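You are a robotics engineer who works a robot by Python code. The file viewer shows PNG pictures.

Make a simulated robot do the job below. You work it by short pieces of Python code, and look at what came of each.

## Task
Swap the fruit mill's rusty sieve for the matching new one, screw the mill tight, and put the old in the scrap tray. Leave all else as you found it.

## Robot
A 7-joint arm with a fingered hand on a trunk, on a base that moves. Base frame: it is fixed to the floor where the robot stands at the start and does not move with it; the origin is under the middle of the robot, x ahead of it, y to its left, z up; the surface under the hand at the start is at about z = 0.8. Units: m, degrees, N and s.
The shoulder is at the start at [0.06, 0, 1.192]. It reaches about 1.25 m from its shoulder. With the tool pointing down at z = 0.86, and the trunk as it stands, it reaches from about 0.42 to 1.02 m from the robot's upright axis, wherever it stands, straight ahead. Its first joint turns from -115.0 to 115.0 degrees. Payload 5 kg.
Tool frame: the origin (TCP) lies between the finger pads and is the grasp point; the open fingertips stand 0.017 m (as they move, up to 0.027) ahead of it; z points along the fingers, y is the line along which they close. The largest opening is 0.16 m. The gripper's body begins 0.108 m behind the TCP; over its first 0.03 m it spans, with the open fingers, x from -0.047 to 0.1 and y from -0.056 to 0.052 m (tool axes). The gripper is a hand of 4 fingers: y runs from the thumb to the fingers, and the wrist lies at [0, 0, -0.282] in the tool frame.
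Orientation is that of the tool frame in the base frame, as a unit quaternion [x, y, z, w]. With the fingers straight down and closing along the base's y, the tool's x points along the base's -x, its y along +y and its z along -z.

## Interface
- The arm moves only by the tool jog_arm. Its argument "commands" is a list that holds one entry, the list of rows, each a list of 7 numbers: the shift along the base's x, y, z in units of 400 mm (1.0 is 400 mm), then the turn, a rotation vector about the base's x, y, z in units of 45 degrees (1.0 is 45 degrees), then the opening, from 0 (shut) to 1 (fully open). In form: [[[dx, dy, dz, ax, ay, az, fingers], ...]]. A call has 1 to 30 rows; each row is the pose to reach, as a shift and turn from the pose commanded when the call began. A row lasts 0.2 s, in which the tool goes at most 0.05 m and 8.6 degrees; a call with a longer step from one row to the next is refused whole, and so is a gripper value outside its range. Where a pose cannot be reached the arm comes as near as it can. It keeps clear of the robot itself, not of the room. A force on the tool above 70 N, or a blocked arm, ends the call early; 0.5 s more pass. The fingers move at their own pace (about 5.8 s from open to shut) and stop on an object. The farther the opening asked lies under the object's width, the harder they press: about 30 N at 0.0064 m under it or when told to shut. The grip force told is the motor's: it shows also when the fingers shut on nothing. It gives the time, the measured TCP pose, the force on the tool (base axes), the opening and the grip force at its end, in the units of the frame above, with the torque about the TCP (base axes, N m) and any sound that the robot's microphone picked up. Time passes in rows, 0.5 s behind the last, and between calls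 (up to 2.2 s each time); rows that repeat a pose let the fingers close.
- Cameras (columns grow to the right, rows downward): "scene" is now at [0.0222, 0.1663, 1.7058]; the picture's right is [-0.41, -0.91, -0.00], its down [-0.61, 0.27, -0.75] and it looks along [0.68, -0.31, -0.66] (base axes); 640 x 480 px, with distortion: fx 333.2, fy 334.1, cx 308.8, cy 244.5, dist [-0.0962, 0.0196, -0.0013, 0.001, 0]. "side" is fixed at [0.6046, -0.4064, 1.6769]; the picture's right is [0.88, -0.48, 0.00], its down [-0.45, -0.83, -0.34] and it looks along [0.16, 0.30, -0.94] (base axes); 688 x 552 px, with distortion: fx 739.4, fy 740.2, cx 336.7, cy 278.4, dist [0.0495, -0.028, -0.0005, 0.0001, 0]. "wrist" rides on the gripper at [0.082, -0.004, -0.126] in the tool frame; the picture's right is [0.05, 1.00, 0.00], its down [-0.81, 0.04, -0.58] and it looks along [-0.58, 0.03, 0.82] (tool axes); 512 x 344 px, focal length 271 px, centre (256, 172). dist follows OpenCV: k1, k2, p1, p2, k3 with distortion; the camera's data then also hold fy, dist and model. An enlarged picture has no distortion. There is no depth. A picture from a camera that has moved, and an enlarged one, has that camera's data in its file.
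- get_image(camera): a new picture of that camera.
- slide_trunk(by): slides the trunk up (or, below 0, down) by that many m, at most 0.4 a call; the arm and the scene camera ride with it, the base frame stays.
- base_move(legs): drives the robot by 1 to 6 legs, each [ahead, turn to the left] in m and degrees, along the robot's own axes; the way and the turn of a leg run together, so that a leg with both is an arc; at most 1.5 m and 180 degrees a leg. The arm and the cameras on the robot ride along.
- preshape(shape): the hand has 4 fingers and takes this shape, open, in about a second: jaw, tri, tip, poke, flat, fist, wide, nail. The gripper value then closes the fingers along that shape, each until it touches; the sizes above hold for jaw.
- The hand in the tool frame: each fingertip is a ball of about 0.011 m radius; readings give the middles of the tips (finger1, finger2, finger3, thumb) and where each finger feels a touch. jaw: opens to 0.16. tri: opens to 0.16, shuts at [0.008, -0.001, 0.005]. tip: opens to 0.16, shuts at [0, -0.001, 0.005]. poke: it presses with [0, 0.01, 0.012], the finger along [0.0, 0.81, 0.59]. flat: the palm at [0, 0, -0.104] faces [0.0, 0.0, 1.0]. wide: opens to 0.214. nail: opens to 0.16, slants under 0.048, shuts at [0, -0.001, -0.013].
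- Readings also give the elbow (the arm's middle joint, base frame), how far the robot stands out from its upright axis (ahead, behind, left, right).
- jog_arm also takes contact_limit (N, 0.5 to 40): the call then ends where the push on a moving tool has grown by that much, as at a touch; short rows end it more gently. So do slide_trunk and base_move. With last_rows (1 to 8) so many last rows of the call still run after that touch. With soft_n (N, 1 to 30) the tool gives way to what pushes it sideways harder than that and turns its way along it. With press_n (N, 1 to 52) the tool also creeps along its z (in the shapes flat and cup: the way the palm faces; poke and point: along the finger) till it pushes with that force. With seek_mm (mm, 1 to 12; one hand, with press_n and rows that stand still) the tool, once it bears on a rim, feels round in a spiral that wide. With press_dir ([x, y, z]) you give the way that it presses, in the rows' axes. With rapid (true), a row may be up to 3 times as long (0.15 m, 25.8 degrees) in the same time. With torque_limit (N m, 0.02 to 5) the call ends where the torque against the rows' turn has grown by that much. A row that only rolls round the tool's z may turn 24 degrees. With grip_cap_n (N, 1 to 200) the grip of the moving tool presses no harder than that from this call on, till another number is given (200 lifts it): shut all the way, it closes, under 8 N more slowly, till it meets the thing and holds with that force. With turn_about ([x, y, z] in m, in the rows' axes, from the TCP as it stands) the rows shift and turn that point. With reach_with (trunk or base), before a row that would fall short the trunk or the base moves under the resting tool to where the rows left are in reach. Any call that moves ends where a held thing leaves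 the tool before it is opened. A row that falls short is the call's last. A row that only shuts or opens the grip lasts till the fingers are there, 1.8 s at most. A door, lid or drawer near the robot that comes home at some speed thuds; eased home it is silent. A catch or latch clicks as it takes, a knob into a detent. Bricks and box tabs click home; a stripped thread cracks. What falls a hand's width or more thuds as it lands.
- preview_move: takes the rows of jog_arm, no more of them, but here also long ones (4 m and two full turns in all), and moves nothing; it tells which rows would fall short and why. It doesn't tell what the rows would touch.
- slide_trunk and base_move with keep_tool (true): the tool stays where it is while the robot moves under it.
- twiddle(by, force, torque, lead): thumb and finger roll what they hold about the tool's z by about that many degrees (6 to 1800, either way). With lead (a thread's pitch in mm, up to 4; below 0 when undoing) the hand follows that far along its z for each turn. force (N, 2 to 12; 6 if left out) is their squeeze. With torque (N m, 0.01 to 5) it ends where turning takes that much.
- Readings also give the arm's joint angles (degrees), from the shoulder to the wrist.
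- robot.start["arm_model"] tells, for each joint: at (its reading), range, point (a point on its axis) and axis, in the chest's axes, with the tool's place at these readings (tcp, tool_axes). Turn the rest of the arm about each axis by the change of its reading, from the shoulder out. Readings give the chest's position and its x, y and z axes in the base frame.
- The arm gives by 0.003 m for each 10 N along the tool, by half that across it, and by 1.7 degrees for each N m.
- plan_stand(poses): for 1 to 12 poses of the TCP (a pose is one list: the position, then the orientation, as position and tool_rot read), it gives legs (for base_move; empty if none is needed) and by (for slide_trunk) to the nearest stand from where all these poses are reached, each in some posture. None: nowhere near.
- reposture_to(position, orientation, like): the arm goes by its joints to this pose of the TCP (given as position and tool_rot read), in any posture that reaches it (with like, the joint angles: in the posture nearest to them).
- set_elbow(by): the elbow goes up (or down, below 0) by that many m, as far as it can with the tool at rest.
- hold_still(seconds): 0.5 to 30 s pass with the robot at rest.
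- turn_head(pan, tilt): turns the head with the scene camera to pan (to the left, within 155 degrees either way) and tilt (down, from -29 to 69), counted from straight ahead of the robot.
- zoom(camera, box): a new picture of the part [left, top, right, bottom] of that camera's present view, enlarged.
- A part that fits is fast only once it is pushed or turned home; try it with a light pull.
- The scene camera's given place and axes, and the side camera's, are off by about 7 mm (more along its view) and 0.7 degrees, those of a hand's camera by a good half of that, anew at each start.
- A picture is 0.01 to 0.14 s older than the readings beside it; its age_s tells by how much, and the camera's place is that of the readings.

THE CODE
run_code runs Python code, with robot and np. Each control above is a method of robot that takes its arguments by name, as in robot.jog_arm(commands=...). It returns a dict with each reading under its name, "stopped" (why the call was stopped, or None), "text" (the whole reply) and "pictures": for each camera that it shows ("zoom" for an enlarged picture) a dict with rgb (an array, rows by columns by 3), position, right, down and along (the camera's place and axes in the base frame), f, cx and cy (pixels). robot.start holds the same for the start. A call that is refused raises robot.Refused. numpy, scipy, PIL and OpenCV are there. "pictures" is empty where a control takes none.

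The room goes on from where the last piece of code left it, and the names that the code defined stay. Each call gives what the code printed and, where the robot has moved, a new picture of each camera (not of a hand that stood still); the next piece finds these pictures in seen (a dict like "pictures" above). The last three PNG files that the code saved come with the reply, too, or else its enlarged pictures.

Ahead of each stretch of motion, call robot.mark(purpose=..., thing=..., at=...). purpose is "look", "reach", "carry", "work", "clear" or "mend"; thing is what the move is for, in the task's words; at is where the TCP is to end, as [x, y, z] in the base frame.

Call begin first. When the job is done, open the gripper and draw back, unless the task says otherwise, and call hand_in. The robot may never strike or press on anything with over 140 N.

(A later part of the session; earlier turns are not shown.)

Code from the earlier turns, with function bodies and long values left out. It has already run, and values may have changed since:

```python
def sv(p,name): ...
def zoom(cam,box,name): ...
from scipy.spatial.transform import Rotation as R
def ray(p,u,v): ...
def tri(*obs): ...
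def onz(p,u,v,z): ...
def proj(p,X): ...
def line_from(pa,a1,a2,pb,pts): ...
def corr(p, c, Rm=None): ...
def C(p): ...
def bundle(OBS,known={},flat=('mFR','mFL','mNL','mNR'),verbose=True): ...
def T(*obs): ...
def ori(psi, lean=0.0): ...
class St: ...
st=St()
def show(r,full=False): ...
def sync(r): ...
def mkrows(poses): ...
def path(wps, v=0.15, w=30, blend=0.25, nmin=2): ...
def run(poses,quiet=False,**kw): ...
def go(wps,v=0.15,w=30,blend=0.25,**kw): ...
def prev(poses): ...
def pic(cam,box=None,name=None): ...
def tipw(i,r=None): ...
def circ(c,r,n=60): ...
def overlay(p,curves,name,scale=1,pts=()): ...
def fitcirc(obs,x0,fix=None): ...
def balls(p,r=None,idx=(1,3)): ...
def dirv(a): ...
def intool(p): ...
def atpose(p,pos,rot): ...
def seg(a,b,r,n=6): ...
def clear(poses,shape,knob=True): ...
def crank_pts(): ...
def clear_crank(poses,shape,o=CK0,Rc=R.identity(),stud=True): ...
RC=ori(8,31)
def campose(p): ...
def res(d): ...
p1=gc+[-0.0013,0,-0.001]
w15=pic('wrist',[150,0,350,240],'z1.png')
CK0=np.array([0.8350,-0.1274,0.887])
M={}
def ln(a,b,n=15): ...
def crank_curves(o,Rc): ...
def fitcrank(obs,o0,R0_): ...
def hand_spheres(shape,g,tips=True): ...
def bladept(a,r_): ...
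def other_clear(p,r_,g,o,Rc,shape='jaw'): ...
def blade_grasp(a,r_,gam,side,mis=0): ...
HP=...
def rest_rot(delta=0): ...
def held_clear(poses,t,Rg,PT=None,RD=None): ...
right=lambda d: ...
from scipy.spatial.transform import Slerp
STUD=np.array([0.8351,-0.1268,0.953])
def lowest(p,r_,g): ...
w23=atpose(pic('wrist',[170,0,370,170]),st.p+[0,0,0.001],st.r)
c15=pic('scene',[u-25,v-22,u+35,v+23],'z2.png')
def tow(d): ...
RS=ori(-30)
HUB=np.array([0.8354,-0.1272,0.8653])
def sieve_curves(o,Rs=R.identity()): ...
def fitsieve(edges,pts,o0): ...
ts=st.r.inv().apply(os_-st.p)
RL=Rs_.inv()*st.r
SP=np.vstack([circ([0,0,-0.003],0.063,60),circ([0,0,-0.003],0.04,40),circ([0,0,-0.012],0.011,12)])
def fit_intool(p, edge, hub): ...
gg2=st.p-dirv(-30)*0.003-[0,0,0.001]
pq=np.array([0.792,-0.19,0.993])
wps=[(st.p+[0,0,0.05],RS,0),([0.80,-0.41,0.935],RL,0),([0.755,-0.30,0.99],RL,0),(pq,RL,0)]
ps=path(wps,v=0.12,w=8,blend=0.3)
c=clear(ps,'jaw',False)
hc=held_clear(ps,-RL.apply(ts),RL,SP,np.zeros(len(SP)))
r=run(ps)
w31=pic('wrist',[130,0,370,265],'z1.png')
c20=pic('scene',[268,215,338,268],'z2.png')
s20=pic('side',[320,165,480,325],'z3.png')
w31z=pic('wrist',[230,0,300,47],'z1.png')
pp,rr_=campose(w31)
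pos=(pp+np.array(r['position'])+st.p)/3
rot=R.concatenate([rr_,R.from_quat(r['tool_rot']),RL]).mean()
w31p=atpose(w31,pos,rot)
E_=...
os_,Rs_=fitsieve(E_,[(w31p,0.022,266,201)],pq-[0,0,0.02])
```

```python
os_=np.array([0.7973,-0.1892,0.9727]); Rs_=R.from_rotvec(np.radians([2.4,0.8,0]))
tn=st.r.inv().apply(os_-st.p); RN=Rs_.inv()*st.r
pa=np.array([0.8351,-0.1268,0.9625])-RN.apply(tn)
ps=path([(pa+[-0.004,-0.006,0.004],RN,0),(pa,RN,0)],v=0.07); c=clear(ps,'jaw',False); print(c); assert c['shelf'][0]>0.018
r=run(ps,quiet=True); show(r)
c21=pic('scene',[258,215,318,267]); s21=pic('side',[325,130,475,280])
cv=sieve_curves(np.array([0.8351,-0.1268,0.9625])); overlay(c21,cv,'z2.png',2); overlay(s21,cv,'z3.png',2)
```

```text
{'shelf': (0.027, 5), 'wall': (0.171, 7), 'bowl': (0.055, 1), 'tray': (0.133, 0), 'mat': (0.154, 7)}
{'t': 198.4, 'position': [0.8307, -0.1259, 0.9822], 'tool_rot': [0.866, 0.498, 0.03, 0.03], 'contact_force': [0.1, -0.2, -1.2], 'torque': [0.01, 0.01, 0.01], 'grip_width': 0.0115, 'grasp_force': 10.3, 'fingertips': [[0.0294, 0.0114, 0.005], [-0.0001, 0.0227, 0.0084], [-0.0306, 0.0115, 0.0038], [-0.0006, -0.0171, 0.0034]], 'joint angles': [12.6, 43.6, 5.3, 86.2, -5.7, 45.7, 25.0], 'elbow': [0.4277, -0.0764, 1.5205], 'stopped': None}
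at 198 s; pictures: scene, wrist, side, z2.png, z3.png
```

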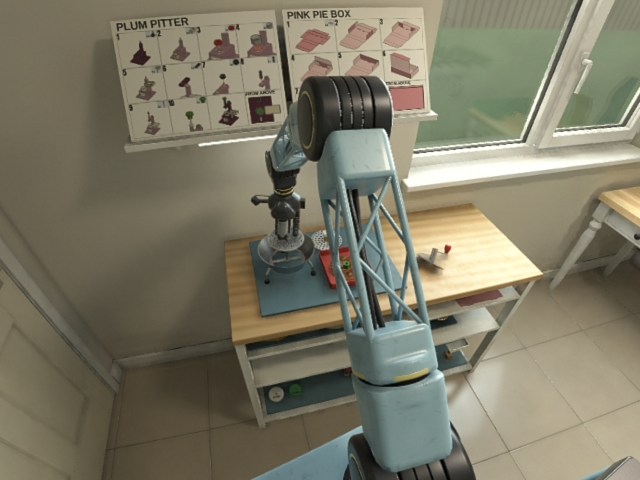

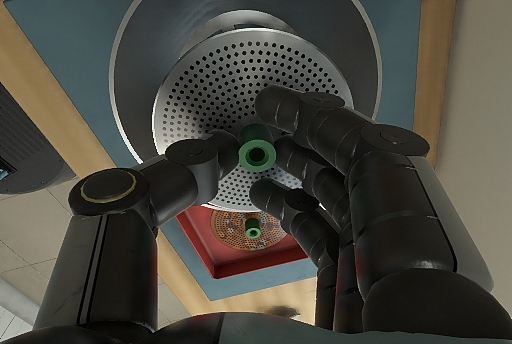

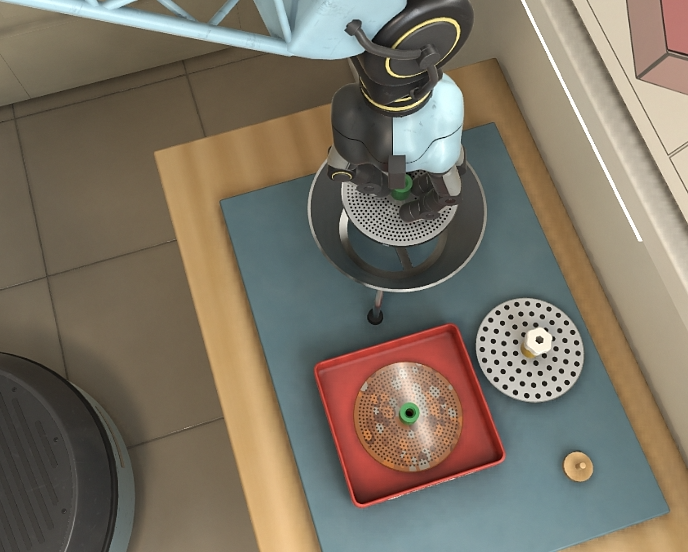

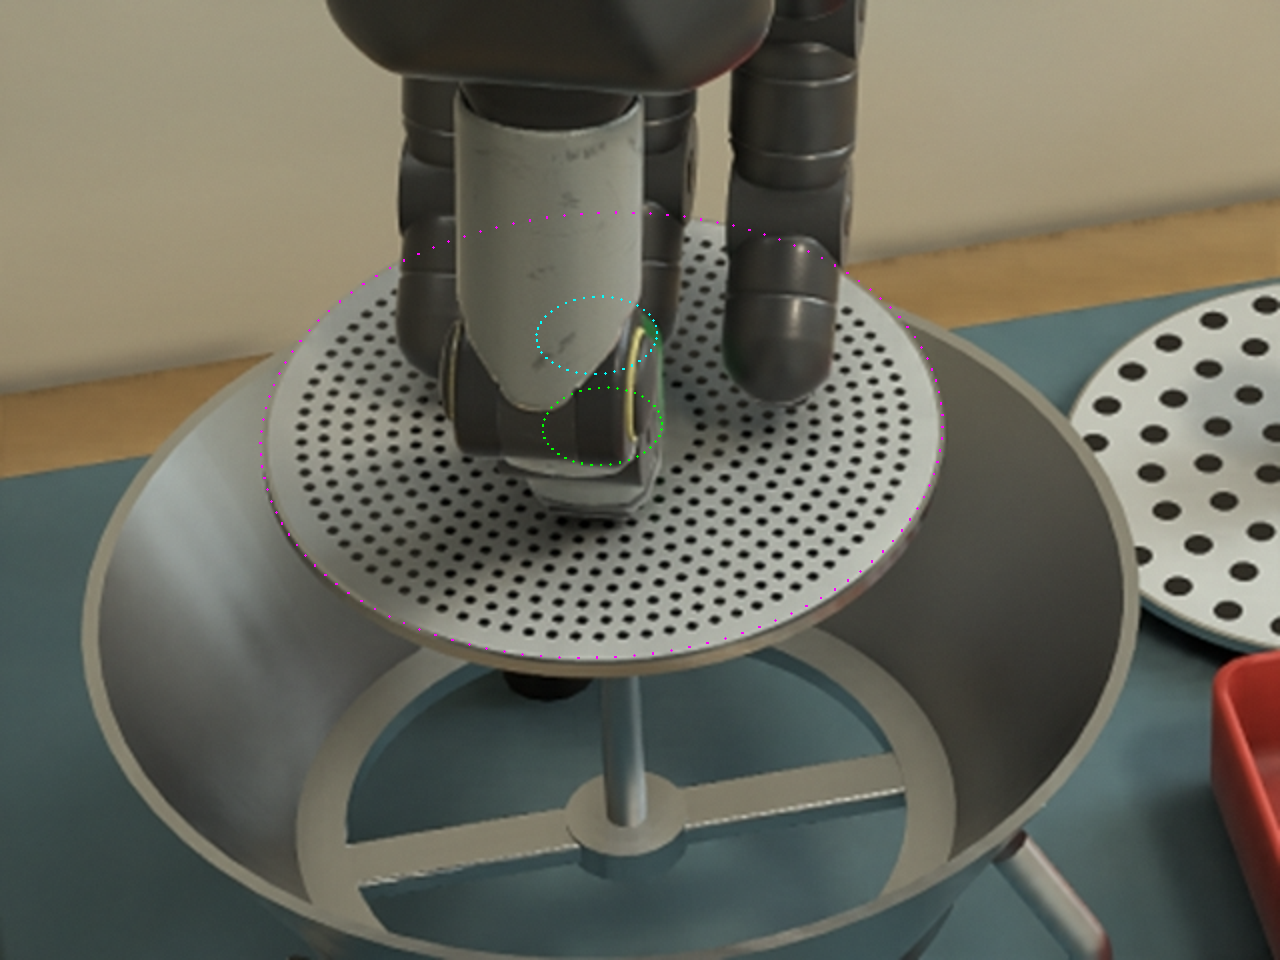

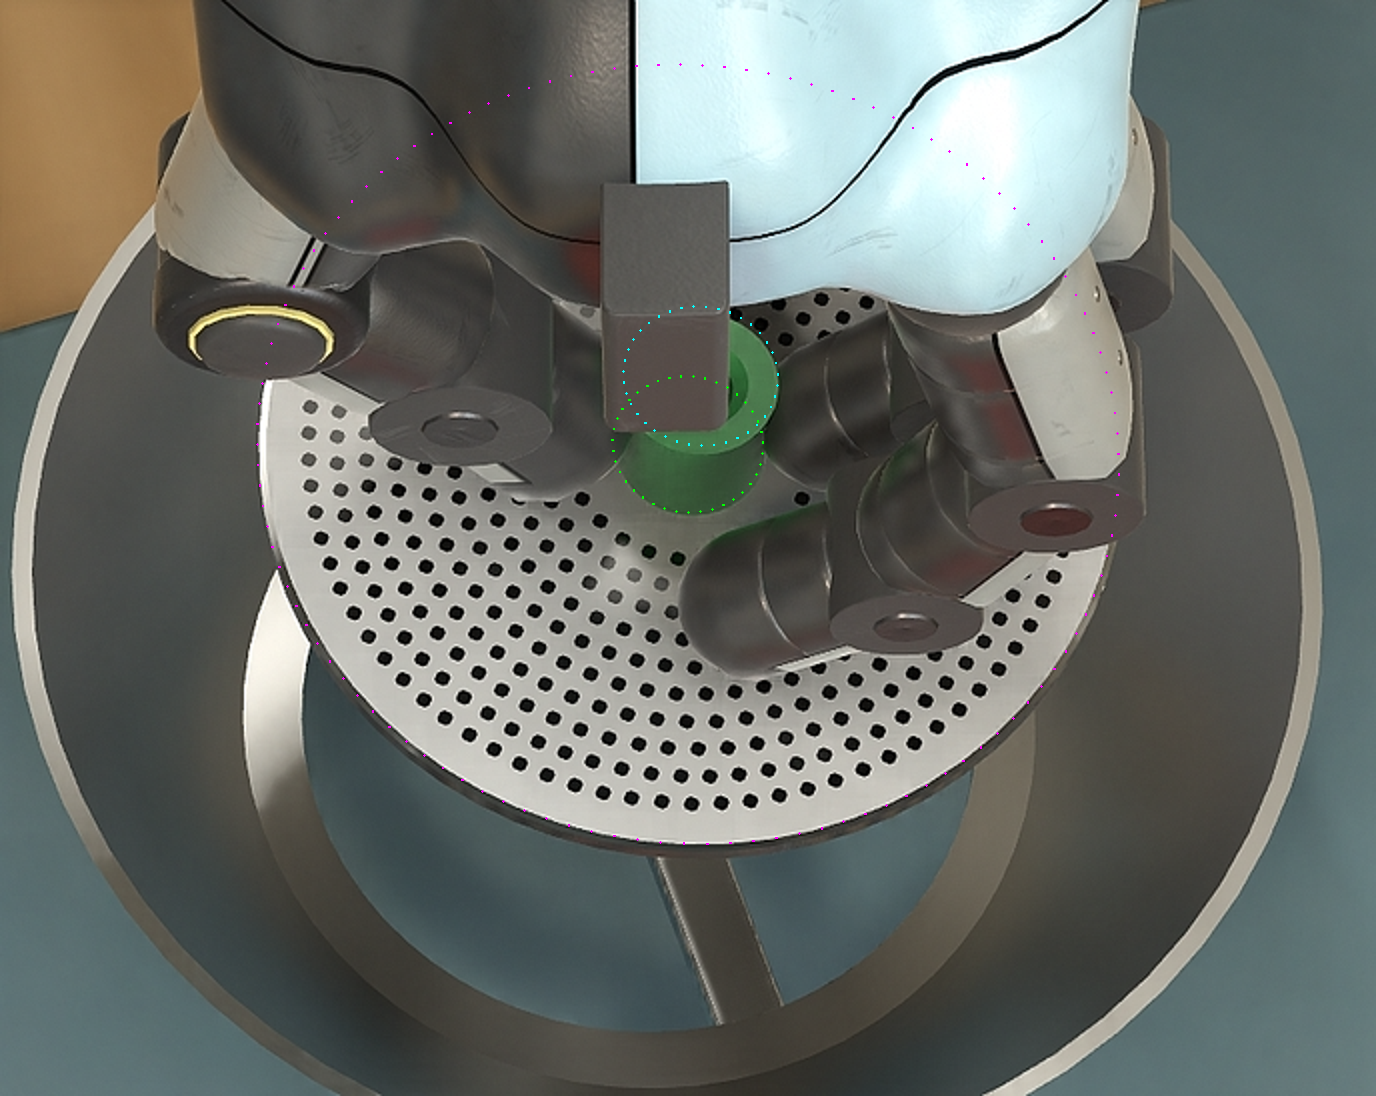

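```python
r=go([(pa-[0,0,0.1005],RN,0)],v=0.024,contact_limit=5)
c22=pic('scene',[258,222,318,274]); s22=pic('side',[325,150,475,300])
cv=sieve_curves(HUB); overlay(c22,cv,'z2.png',2); overlay(s22,cv,'z3.png',2)
```

```text
t: 203.6
position: [0.8308, -0.1258, 0.8881]
tool_rot: [0.866, 0.499, 0.029, 0.029]
contact_force: [-0.1, 0.5, 0.2]
torque: [0.01, 0.07, 0.02]
grip_width: 0.0114
grasp_force: 10.1
shape: jaw
fingertips: [[0.0294, 0.0114, 0.005], [-0.0001, 0.0227, 0.0084], [-0.0306, 0.0115, 0.0038], [-0.0006, -0.0171, 0.0034]]
touch: [-, [0.0021, 0.0155, 0.0072], -, [-0.0022, -0.0104, 0.0085]]
joint angles: [12.0, 50.5, 4.3, 86.7, -5.9, 38.3, 25.3]
elbow: [0.4645, -0.0816, 1.4754]
joints allow a turn about the tool's z of: [190.0, -230.0]
trunk travel left (down, up): [-0.547, 0.443]
robot x, y, heading: [-0.0004, 0.0011, -0.2]
stands out: [0.905, 0.31, 0.35, 0.35]
chest position: [0.0004, -0.0001, 1.1907]
chest axes: [[1.0, 0.0, -0.0001], [0.0, 1.0, 0.0], [0.0001, 0.0, 1.0]]
head pan, tilt: [-24.1, 41.6]
stopped in row 24: the force on the tool changed by as much as was asked; the commanded pose now lies on the row's line, as far along as the tool got
at 204 s; pictures: scene, wrist, side, z2.png, z3.png
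```

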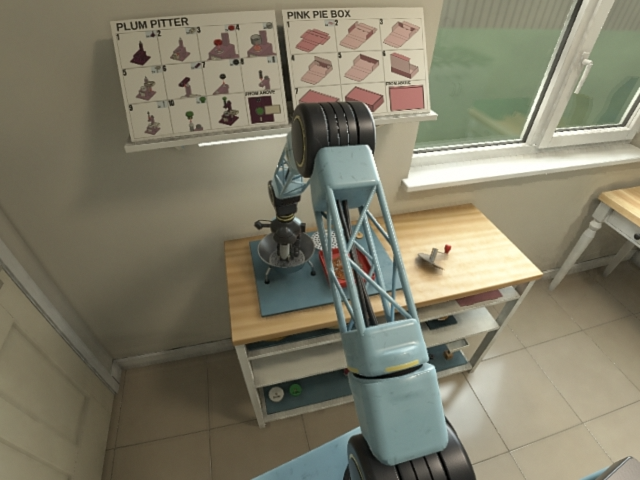

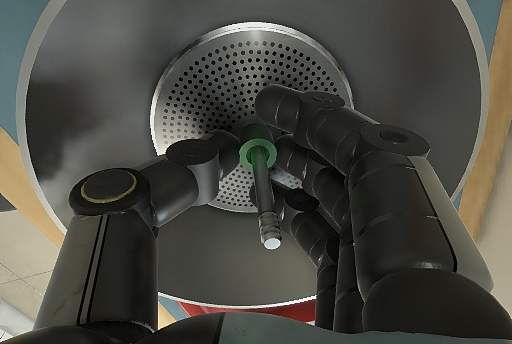

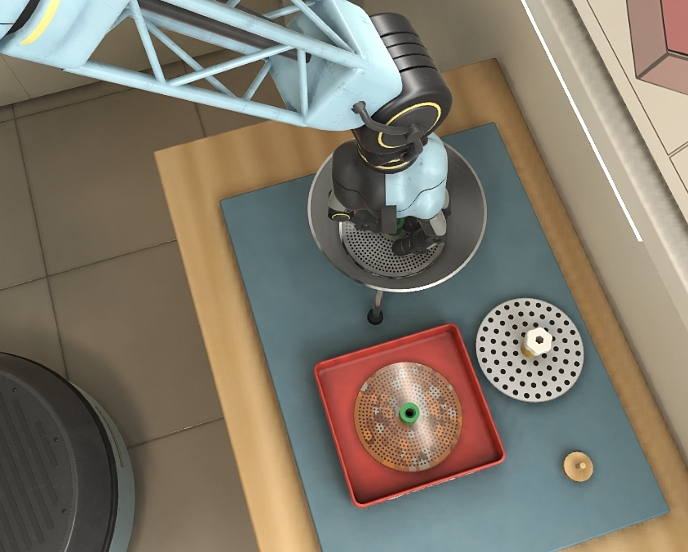

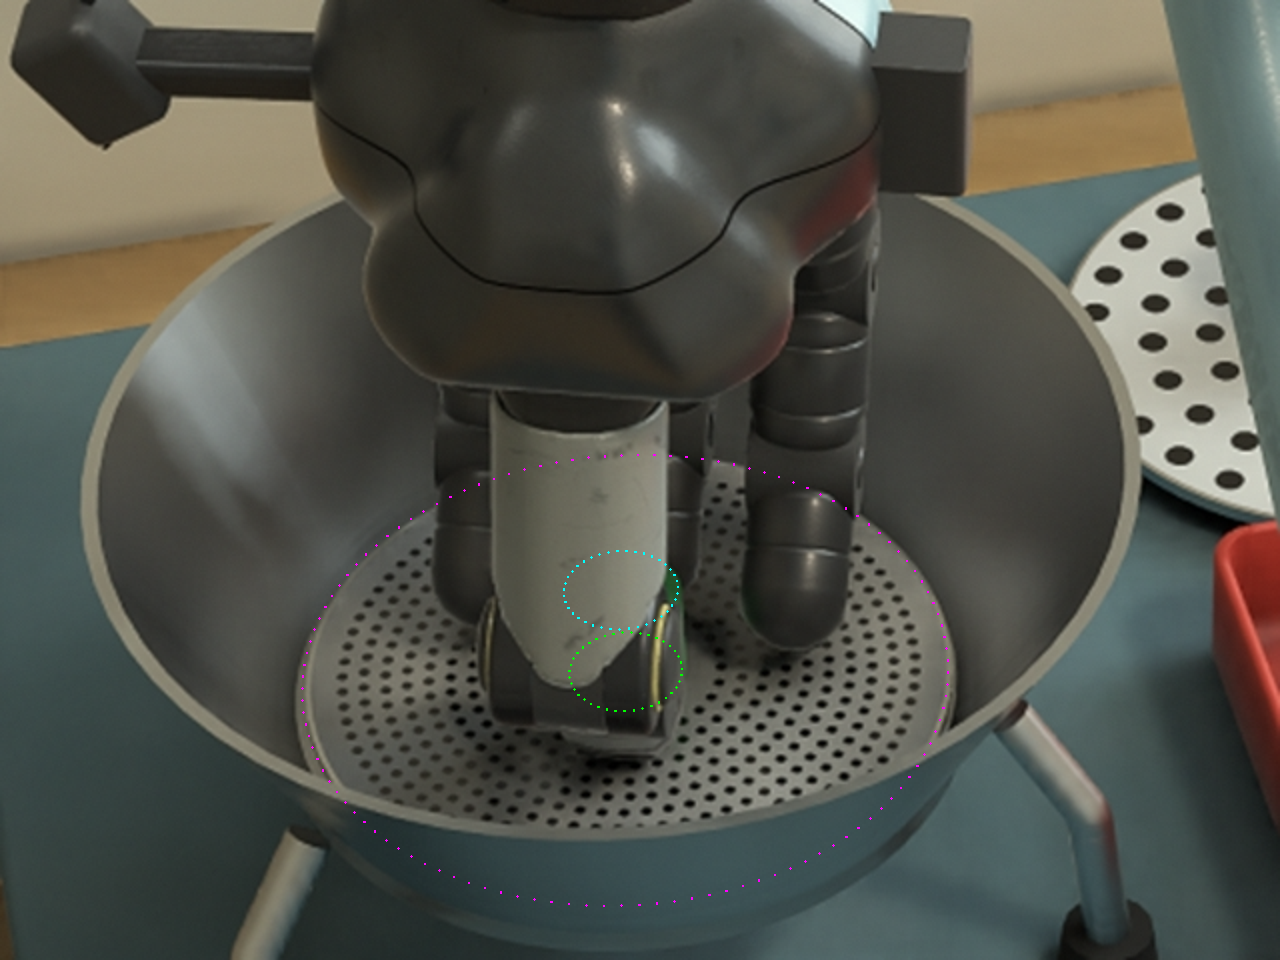

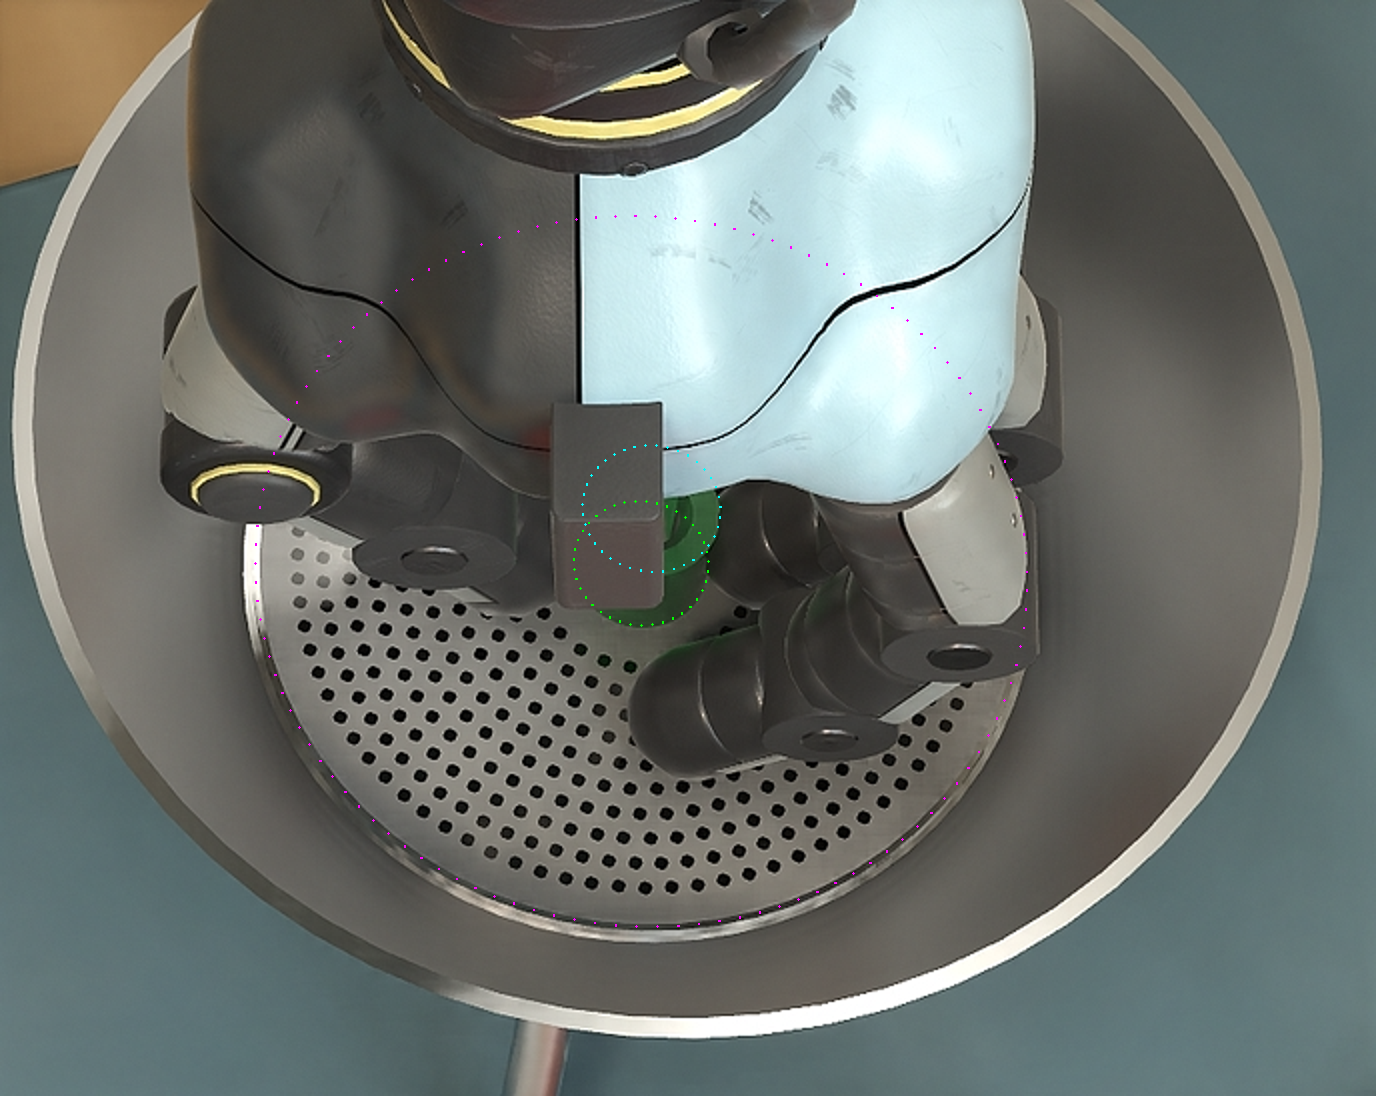

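```python
M['H0b']=M['H0']-[0,0,0.002]; M['B0b']=M['B0']-[0,0,0.002]
Rr0=R.from_rotvec([0,0,np.radians(10)])*rest_rot(0)
o3,Rc3=fitcrank([(c15,'top',311,115,1),(c15,'H0',407,333,1),(c15,'B0b',289,304,.5),(c15,'E1',450,177,.7),(c15,'knobc',444,95,.3),(w23,'H8',258,36,1),(w23,'E2',308,116,1),(w23,'knobc',363,134,.3),(w23,'B0b',176,212,.5),(w23,'H1',199,319,.3)],[0.64,-0.645,0.811],Rr0)
print((o3+Rc3.apply(HP[[8,9,19]])).round(4))
overlay(c15,crank_curves(o3,Rc3),'z1.png',2); overlay(w23,crank_curves(o3,Rc3),'z2.png',2)
RgC=R.from_rotvec(dirv(98)*np.radians(-4))*ori(7,35); tC=np.array([-0.0002,-0.0002,0.0395])-RgC.apply([0,0.0005,0.0052])
pC=o3+Rc3.apply(tC); RCt=Rc3*RgC; zC=RCt.apply([0,0,1]); print(pC,RCt.as_matrix().round(2),RgC.apply([0,0,-1]).round(2))
print(clear_crank([(pC-zC*d,RCt,0.038) for d in (.05,.04,.03,.02,.01,0)],'jaw',o3,Rc3,False),lowest(pC,RCt,0.04))
```

```text
o [ 0.6393 -0.6435  0.8135] tilt 40.3 toward -49.0 rotvec [32.7 23.8  9.3] res [-0.7 -0.8  1.5  0.9 -0.9 -0.4 -0.6  0.8 -1.5  3.1  0.5 -0.8  1.4  1.1
 -0.8 -0.2  0.5  1.7 -0.3 -2.7]
[[ 0.699  -0.6464  0.8015]
 [ 0.6198 -0.6392  0.8024]
 [ 0.65   -0.7291  0.8021]]
[ 0.65647616 -0.66305327  0.84870137] [[-0.33  0.92 -0.21]
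 [ 0.94  0.33 -0.03]
 [ 0.04 -0.21 -0.98]] [-0.13  0.56  0.82]
[0.031, 0.023, 0.015, 0.01, 0.007, 0.003] 0.8236
at 204 s; pictures: z1.png, z2.png
```

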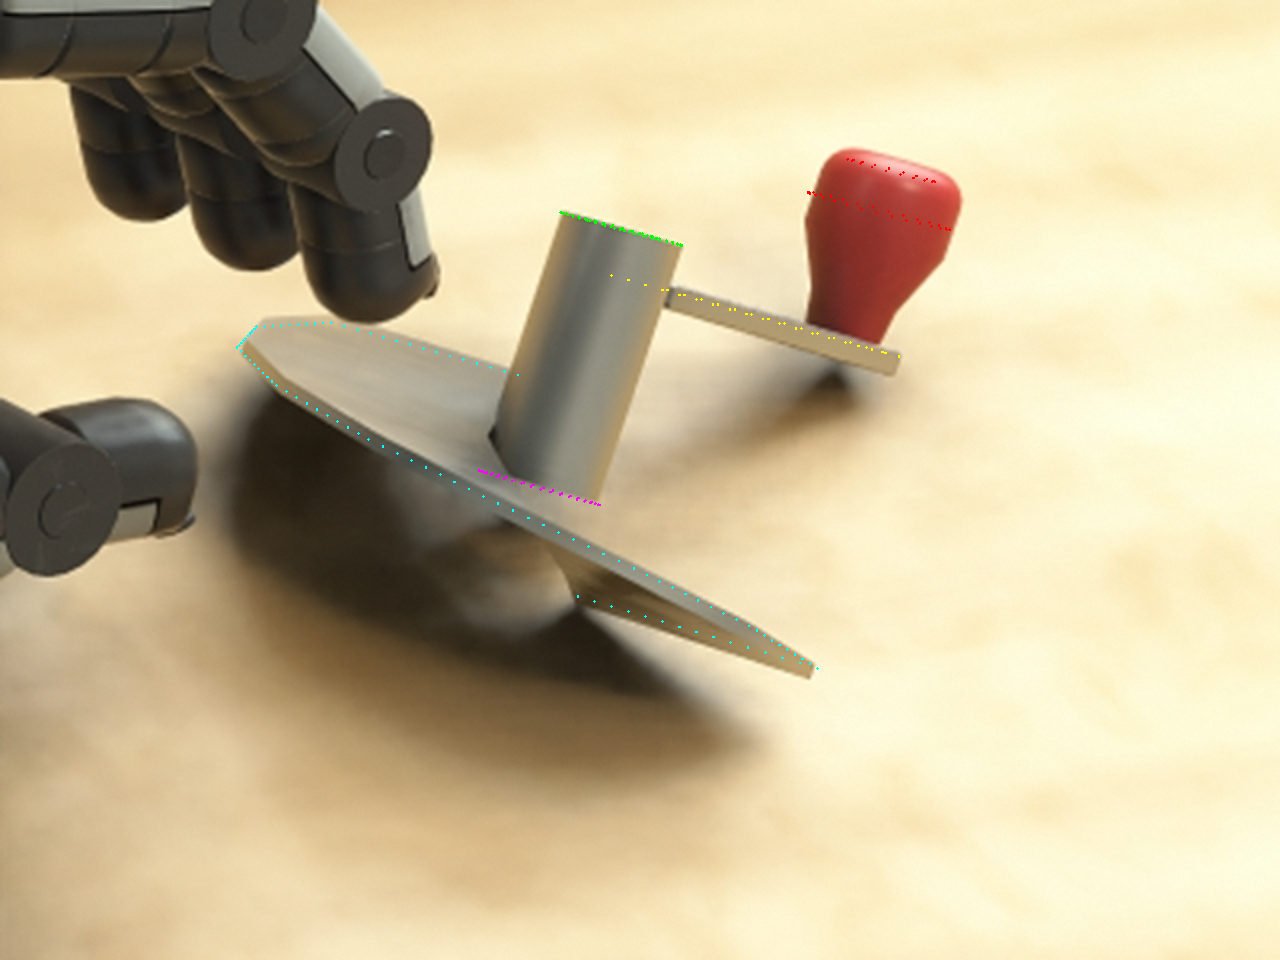

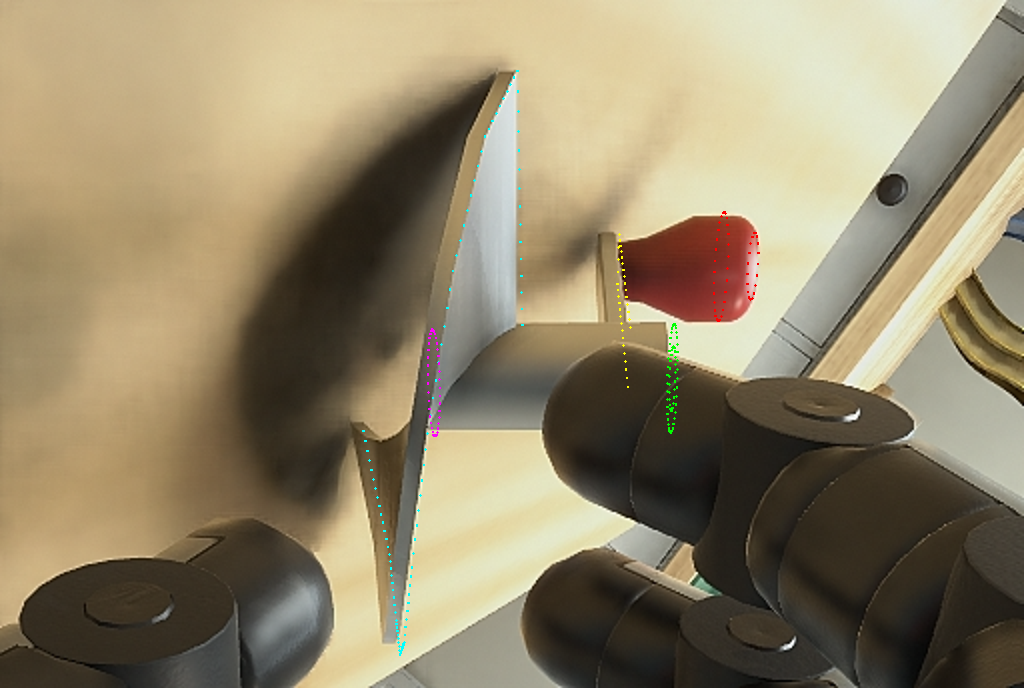

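```python
robot.mark(purpose='clear',thing="the matching new sieve",at=[float(x) for x in st.p+[0,0,0.07]])
r=run([(st.p,st.r,0.038)],quiet=True); show(r)
assert r['grip_width']>0.03
sl=Slerp([0,1],R.concatenate([st.r,RCt]))
wps=[(st.p+[0,0,0.05],st.r,0.046),(st.p+0.035*dirv(-125)+[0,0,0.085],st.r,0.046),([0.745,-0.26,0.975],sl(0.15),0.046),(pC-zC*0.085,RCt,0.044),(pC-zC*0.022,RCt,0.04)]
ps=path(wps,v=0.16,w=30,blend=0.3); c=clear(ps,'jaw',False); sc=min(float(other_clear(p,r_,g,o3,Rc3)[1]) for p,r_,g in ps); print(len(ps),c,sc,min(clear_crank(ps,'jaw',o3,Rc3,False)))
assert min(c[k][0] for k in('shelf','wall','bowl','tray'))>0.009 and sc>0.006
robot.mark(purpose='reach',thing="the mill's crank",at=[float(x) for x in pC])
r=run(ps)
def wpic(box,name=None):
    p=pic('wrist',box,name); pp,rr_=campose(p)
    return atpose(p,(pp+np.array(st.last['position'])+st.p)/3,R.concatenate([rr_,R.from_quat(st.last['tool_rot']),st.r]).mean())
w32=wpic([140,10,360,230]); overlay(w32,crank_curves(o3,Rc3),'z1.png',2)
s23=pic('side',[335,160,455,285]); overlay(s23,sieve_curves(HUB)+[circ(STUD,0.003,16)],'z2.png',2); c23=pic('scene',[258,222,318,274]); overlay(c23,sieve_curves(HUB)+[circ(STUD,0.003,16)],'z3.png',2)
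```

```text
{'t': 205.3, 'position': [0.8289, -0.1262, 0.8873], 'tool_rot': [0.866, 0.499, 0.029, 0.029], 'contact_force': [1.1, 0.4, 3.5], 'torque': [0.05, 0.14, -0.01], 'grip_width': 0.0457, 'grasp_force': 0.0, 'fingertips': [[0.0296, 0.0282, 0.0062], [0.0003, 0.03, 0.0059], [-0.03, 0.03, 0.0063], [0.0007, -0.0377, 0.0024]], 'joint angles': [12.0, 50.4, 4.3, 86.7, -5.9, 38.4, 25.2], 'elbow': [0.4652, -0.0824, 1.4757], 'stopped': None}
25 {'shelf': (0.046, 4), 'wall': (0.166, 1), 'bowl': (0.018, 0), 'tray': (0.088, 0), 'mat': (0.035, 24)} 0.011 0.012
t: 210.8
position: [0.661, -0.6619, 0.8693]
tool_rot: [0.575, 0.811, -0.075, -0.078]
contact_force: [-0.3, -0.3, 0.2]
torque: [0.0, 0.02, 0.0]
grip_width: 0.0409
grasp_force: 0.0
shape: jaw
fingertips: [[0.0297, 0.0309, 0.0056], [-0.0001, 0.0307, 0.0068], [-0.0299, 0.0301, 0.0064], [-0.0001, -0.0321, 0.0038]]
joint angles: [47.9, 73.6, 9.4, 40.8, -19.6, 74.4, -57.2]
elbow: [0.3946, -0.3573, 1.2894]
joints allow a turn about the tool's z of: [250.0, -120.0]
trunk travel left (down, up): [-0.547, 0.443]
robot x, y, heading: [-0.0004, 0.0011, -0.2]
stands out: [0.786, 0.31, 0.35, 0.714]
chest position: [0.0004, -0.0004, 1.1908]
chest axes: [[1.0, 0.0, -0.0001], [0.0, 1.0, 0.0002], [0.0001, -0.0002, 1.0]]
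head pan, tilt: [-24.1, 41.6]
at 211 s; pictures: scene, wrist, side, z1.png, z2.png, z3.png
```

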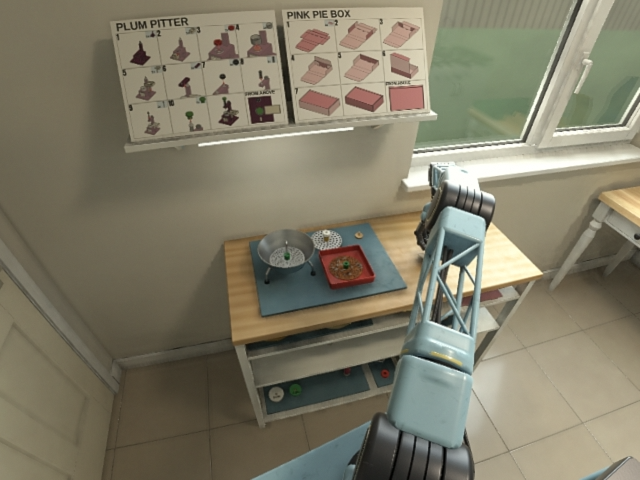

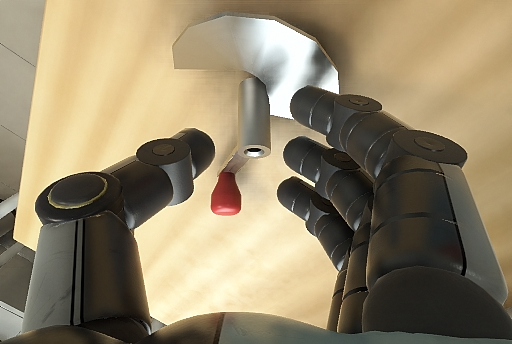

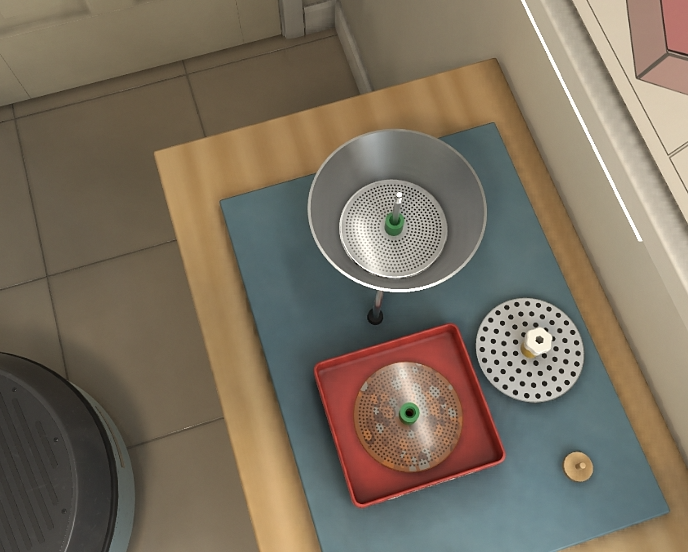

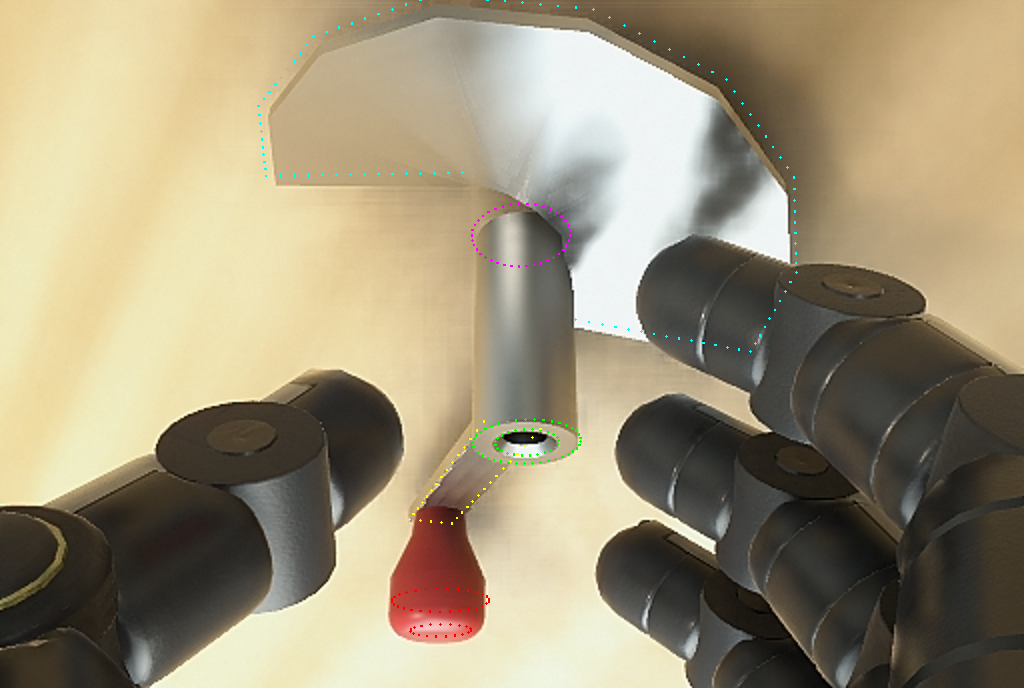

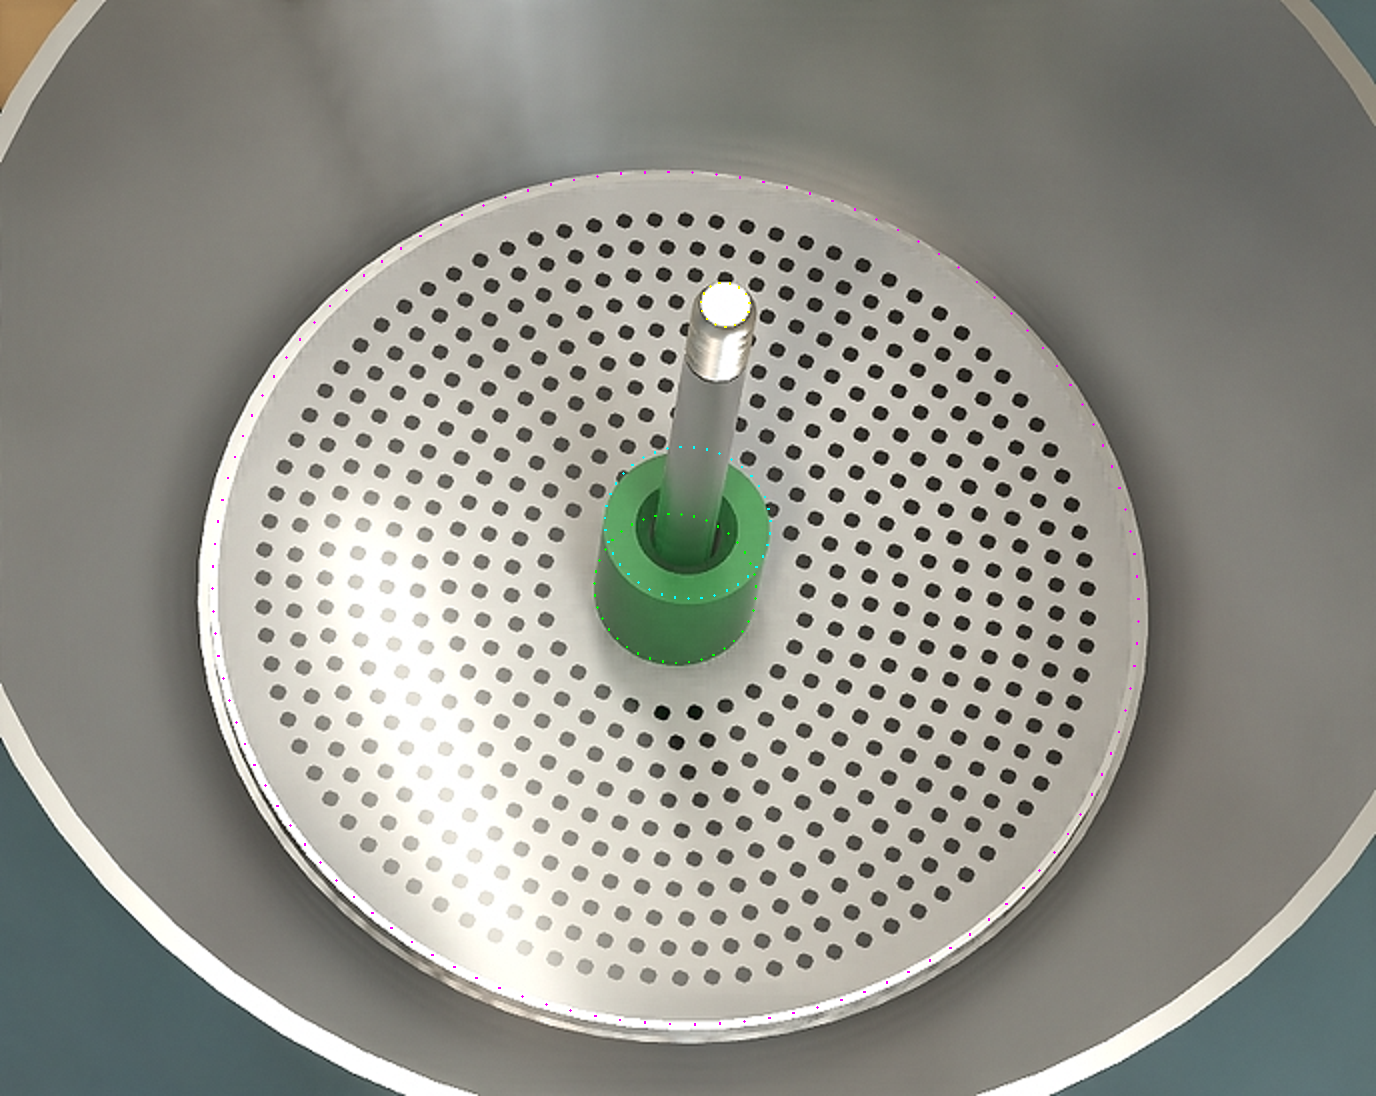

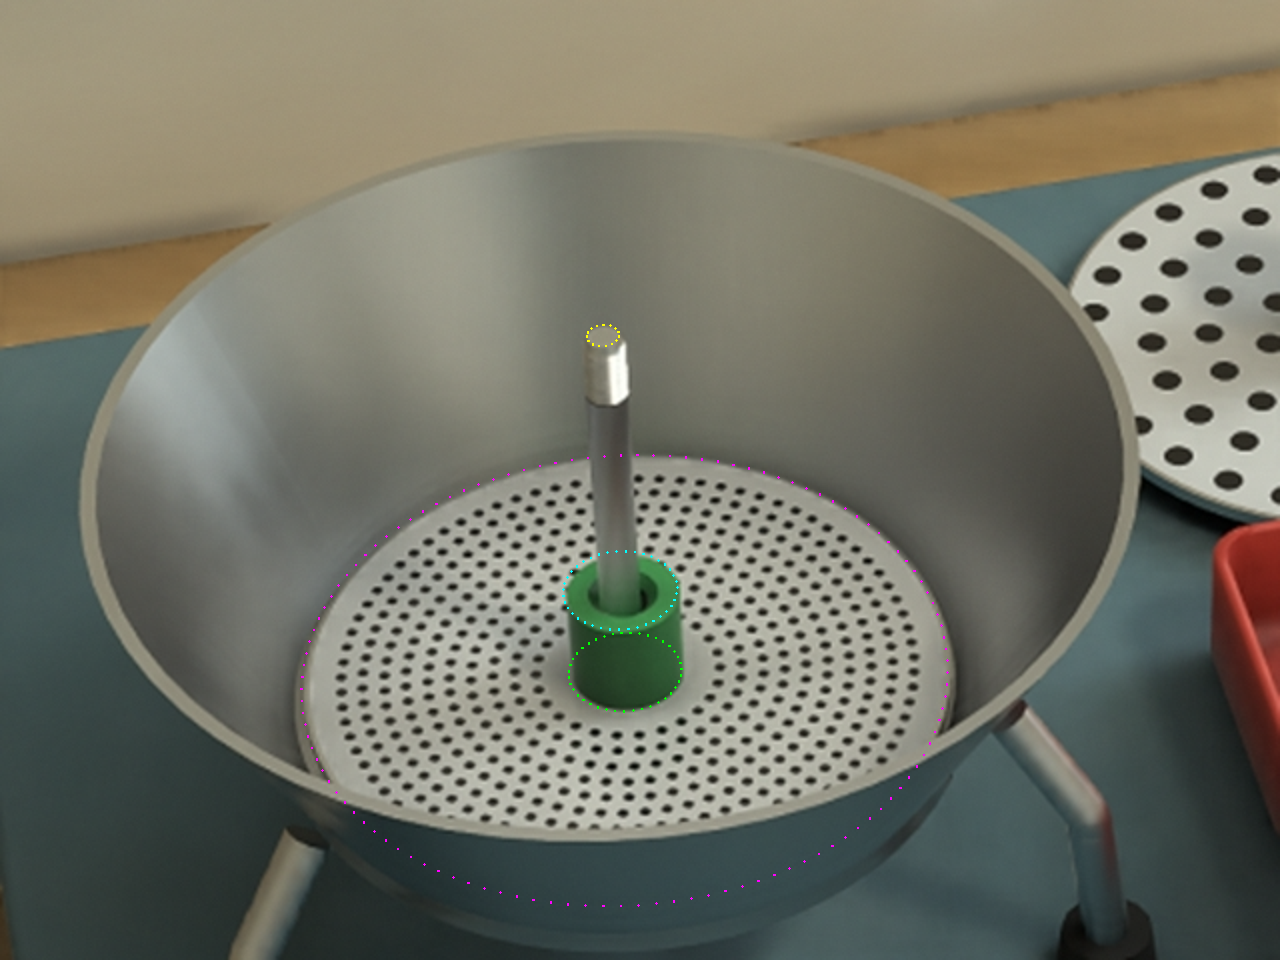

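```python
# tidy blade model: radius 0.058 about the tube's axis
for i in range(9): M['H%d'%i]=dirv(188.3-24.95*i)*0.058+[0,0.0004,-0.0173+0.00455*i]
ob32=[(w32,'top',262.5,220.5,1),(w32,'H0',138,92.5,1),(w32,'H1',135,59,1),(w32,'H2',161,27,1),(w32,'H3',219,8.5,1),(w32,'H4',294,15,1),(w32,'H5',359,49,1),(w32,'H6',394,100,1),(w32,'knobc',218.5,302,.3)]
ob15=[(c15,'top',311,115,1),(c15,'H0',407,333,1),(c15,'B0b',289,304,.5),(c15,'E1',450,177,.7),(c15,'knobc',444,95,.3)]
ob23=[(w23,'H8',258,36,1),(w23,'E2',308,116,1),(w23,'knobc',363,134,.3),(w23,'B0b',176,212,.5),(w23,'H1',199,319,.3)]
for ob in (ob32,ob32+ob15,ob32+ob15+ob23):
    o_,R_=fitcrank(ob,o3,Rc3); print('   supports',(o_+R_.apply(HP[[8,9,19]]))[:,2].round(4),'pinch shift in tool',RCt.inv().apply(o_+R_.apply(tC)-pC).round(4))
# check of the hand camera on the first grasp, where the crank's place was known
q=atpose(w15,p1+[0,0,0.001],RC)
fitcrank([(q,'H0',137,104,1),(q,'H1',139,65,1),(q,'H2',168,33,1),(q,'H3',226,20,1),(q,'H4',300,28,1),(q,'H5',364,66,1),(q,'H6',398,120,1),(q,'top',261,242,.5),(q,'knobc',208,320,.2)],CK0,R.identity())
```

```text
o [ 0.6407 -0.6466  0.8101] tilt 39.0 toward -51.0 rotvec [32.3 22.   9.4] res [-0.4  3.5  0.6 -0.6  0.3 -0.1  0.5 -0.6  0.5 -0.6  0.4  0.7 -0.4  0.7
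 -1.5 -3.   0.5 -0.1]
   supports [0.8    0.7984 0.7995] pinch shift in tool [-0.003  -0.0002  0.0027]
o [ 0.641  -0.6463  0.8112] tilt 39.1 toward -50.0 rotvec [32.1 22.4  9.6] res [ 0.9  4.4 -0.   0.3 -0.2  0.6  0.2 -0.3  0.7 -0.8  1.2  0.1  0.8  0.1
 -0.2 -3.5  0.8  0.3  2.2 -0.8  1.4  2.7 -0.8 -0.7  0.3 -0.5 -0.8  2.6]
   supports [0.8007 0.7996 0.8007] pinch shift in tool [-0.0027  0.0003  0.0016]
o [ 0.6403 -0.6458  0.8118] tilt 40.2 toward -50.0 rotvec [32.8 23.3  9. ] res [ 0.8  4.2 -2.8 -1.3 -2.6 -0.8 -1.3 -1.4  0.4 -1.5  1.6 -0.2  1.2 -0.1
 -0.5 -4.1  0.5 -0.1  2.1 -0.6  2.4  1.6 -0.4 -0.6  1.1  1.4 -0.6  3.3
  2.7 -5.   1.3 -2.4 -1.  -1.2  0.9 -1.2 -0.3 -4.3]
   supports [0.8001 0.8006 0.8004] pinch shift in tool [-0.0026  0.0002  0.0015]
o [ 0.8346 -0.1296  0.8871] tilt 0.6 toward 72.0 rotvec [-0.6  0.2 -0.8] res [ 2.9 -0.9 -1.2  2.8 -2.2  1.1  0.1 -3.4  2.4  0.4  1.3  1.8 -2.4 -1.1
 -1.7 -0.9  0.4 -0.4]
at 211 s; pictures: none, as the robot has not moved
```

```python
pC2=pC+RCt.apply([-0.0018,0.0002,0.001])
r=go([(pC2,RCt,0.034)],v=0.04,quiet=True); show(r); print(r.get('touch'))
r=run([(st.p,st.r,0),(st.p,st.r,0)],grip_cap_n=16)
w33=wpic([140,10,360,250],'z1.png')
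```

```text
{'t': 212.2, 'position': [0.6562, -0.6655, 0.8467], 'tool_rot': [0.575, 0.811, -0.074, -0.078], 'contact_force': [1.4, -0.1, 1.1], 'torque': [0.05, -0.06, -0.03], 'grip_width': 0.0362, 'grasp_force': 0.0, 'fingertips': [[0.0304, 0.0268, 0.0065], [-0.0002, 0.0279, 0.0063], [-0.0298, 0.0274, 0.0057], [-0.0003, -0.0301, 0.0044]], 'joint angles': [48.1, 75.0, 9.2, 40.6, -19.5, 73.1, -57.3], 'elbow': [0.3918, -0.3634, 1.279], 'stopped': None}
[[0.0368, 0.0254, 0.0166], None, None, None]
t: 215.3
position: [0.6565, -0.6662, 0.8469]
tool_rot: [0.575, 0.811, -0.074, -0.078]
contact_force: [-0.2, -0.4, -0.4]
mean force: [-0.07, -0.17, 0.26]
torque: [-0.02, -0.02, 0.02]
grip_width: 0.0089
grasp_force: 15.9
shape: jaw
fingertips: [[0.0302, 0.0005, 0.0025], [0.0002, 0.0242, 0.0072], [-0.0299, 0.0005, 0.0029], [-0.0002, -0.0164, 0.0017]]
touch: [-, [0.0013, 0.0154, 0.0053], -, [0.0011, -0.006, 0.0015]]
joint angles: [48.1, 75.0, 9.2, 40.8, -19.6, 72.9, -57.3]
elbow: [0.3918, -0.3634, 1.279]
joints allow a turn about the tool's z of: [250.0, -120.0]
trunk travel left (down, up): [-0.547, 0.443]
robot x, y, heading: [-0.0004, 0.0011, -0.2]
stands out: [0.782, 0.31, 0.35, 0.717]
chest position: [0.0004, -0.0004, 1.1908]
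chest axes: [[1.0, 0.0, -0.0001], [0.0, 1.0, 0.0003], [0.0001, -0.0003, 1.0]]
head pan, tilt: [-24.1, 41.6]
at 215 s; pictures: scene, wrist, side, z1.png
```

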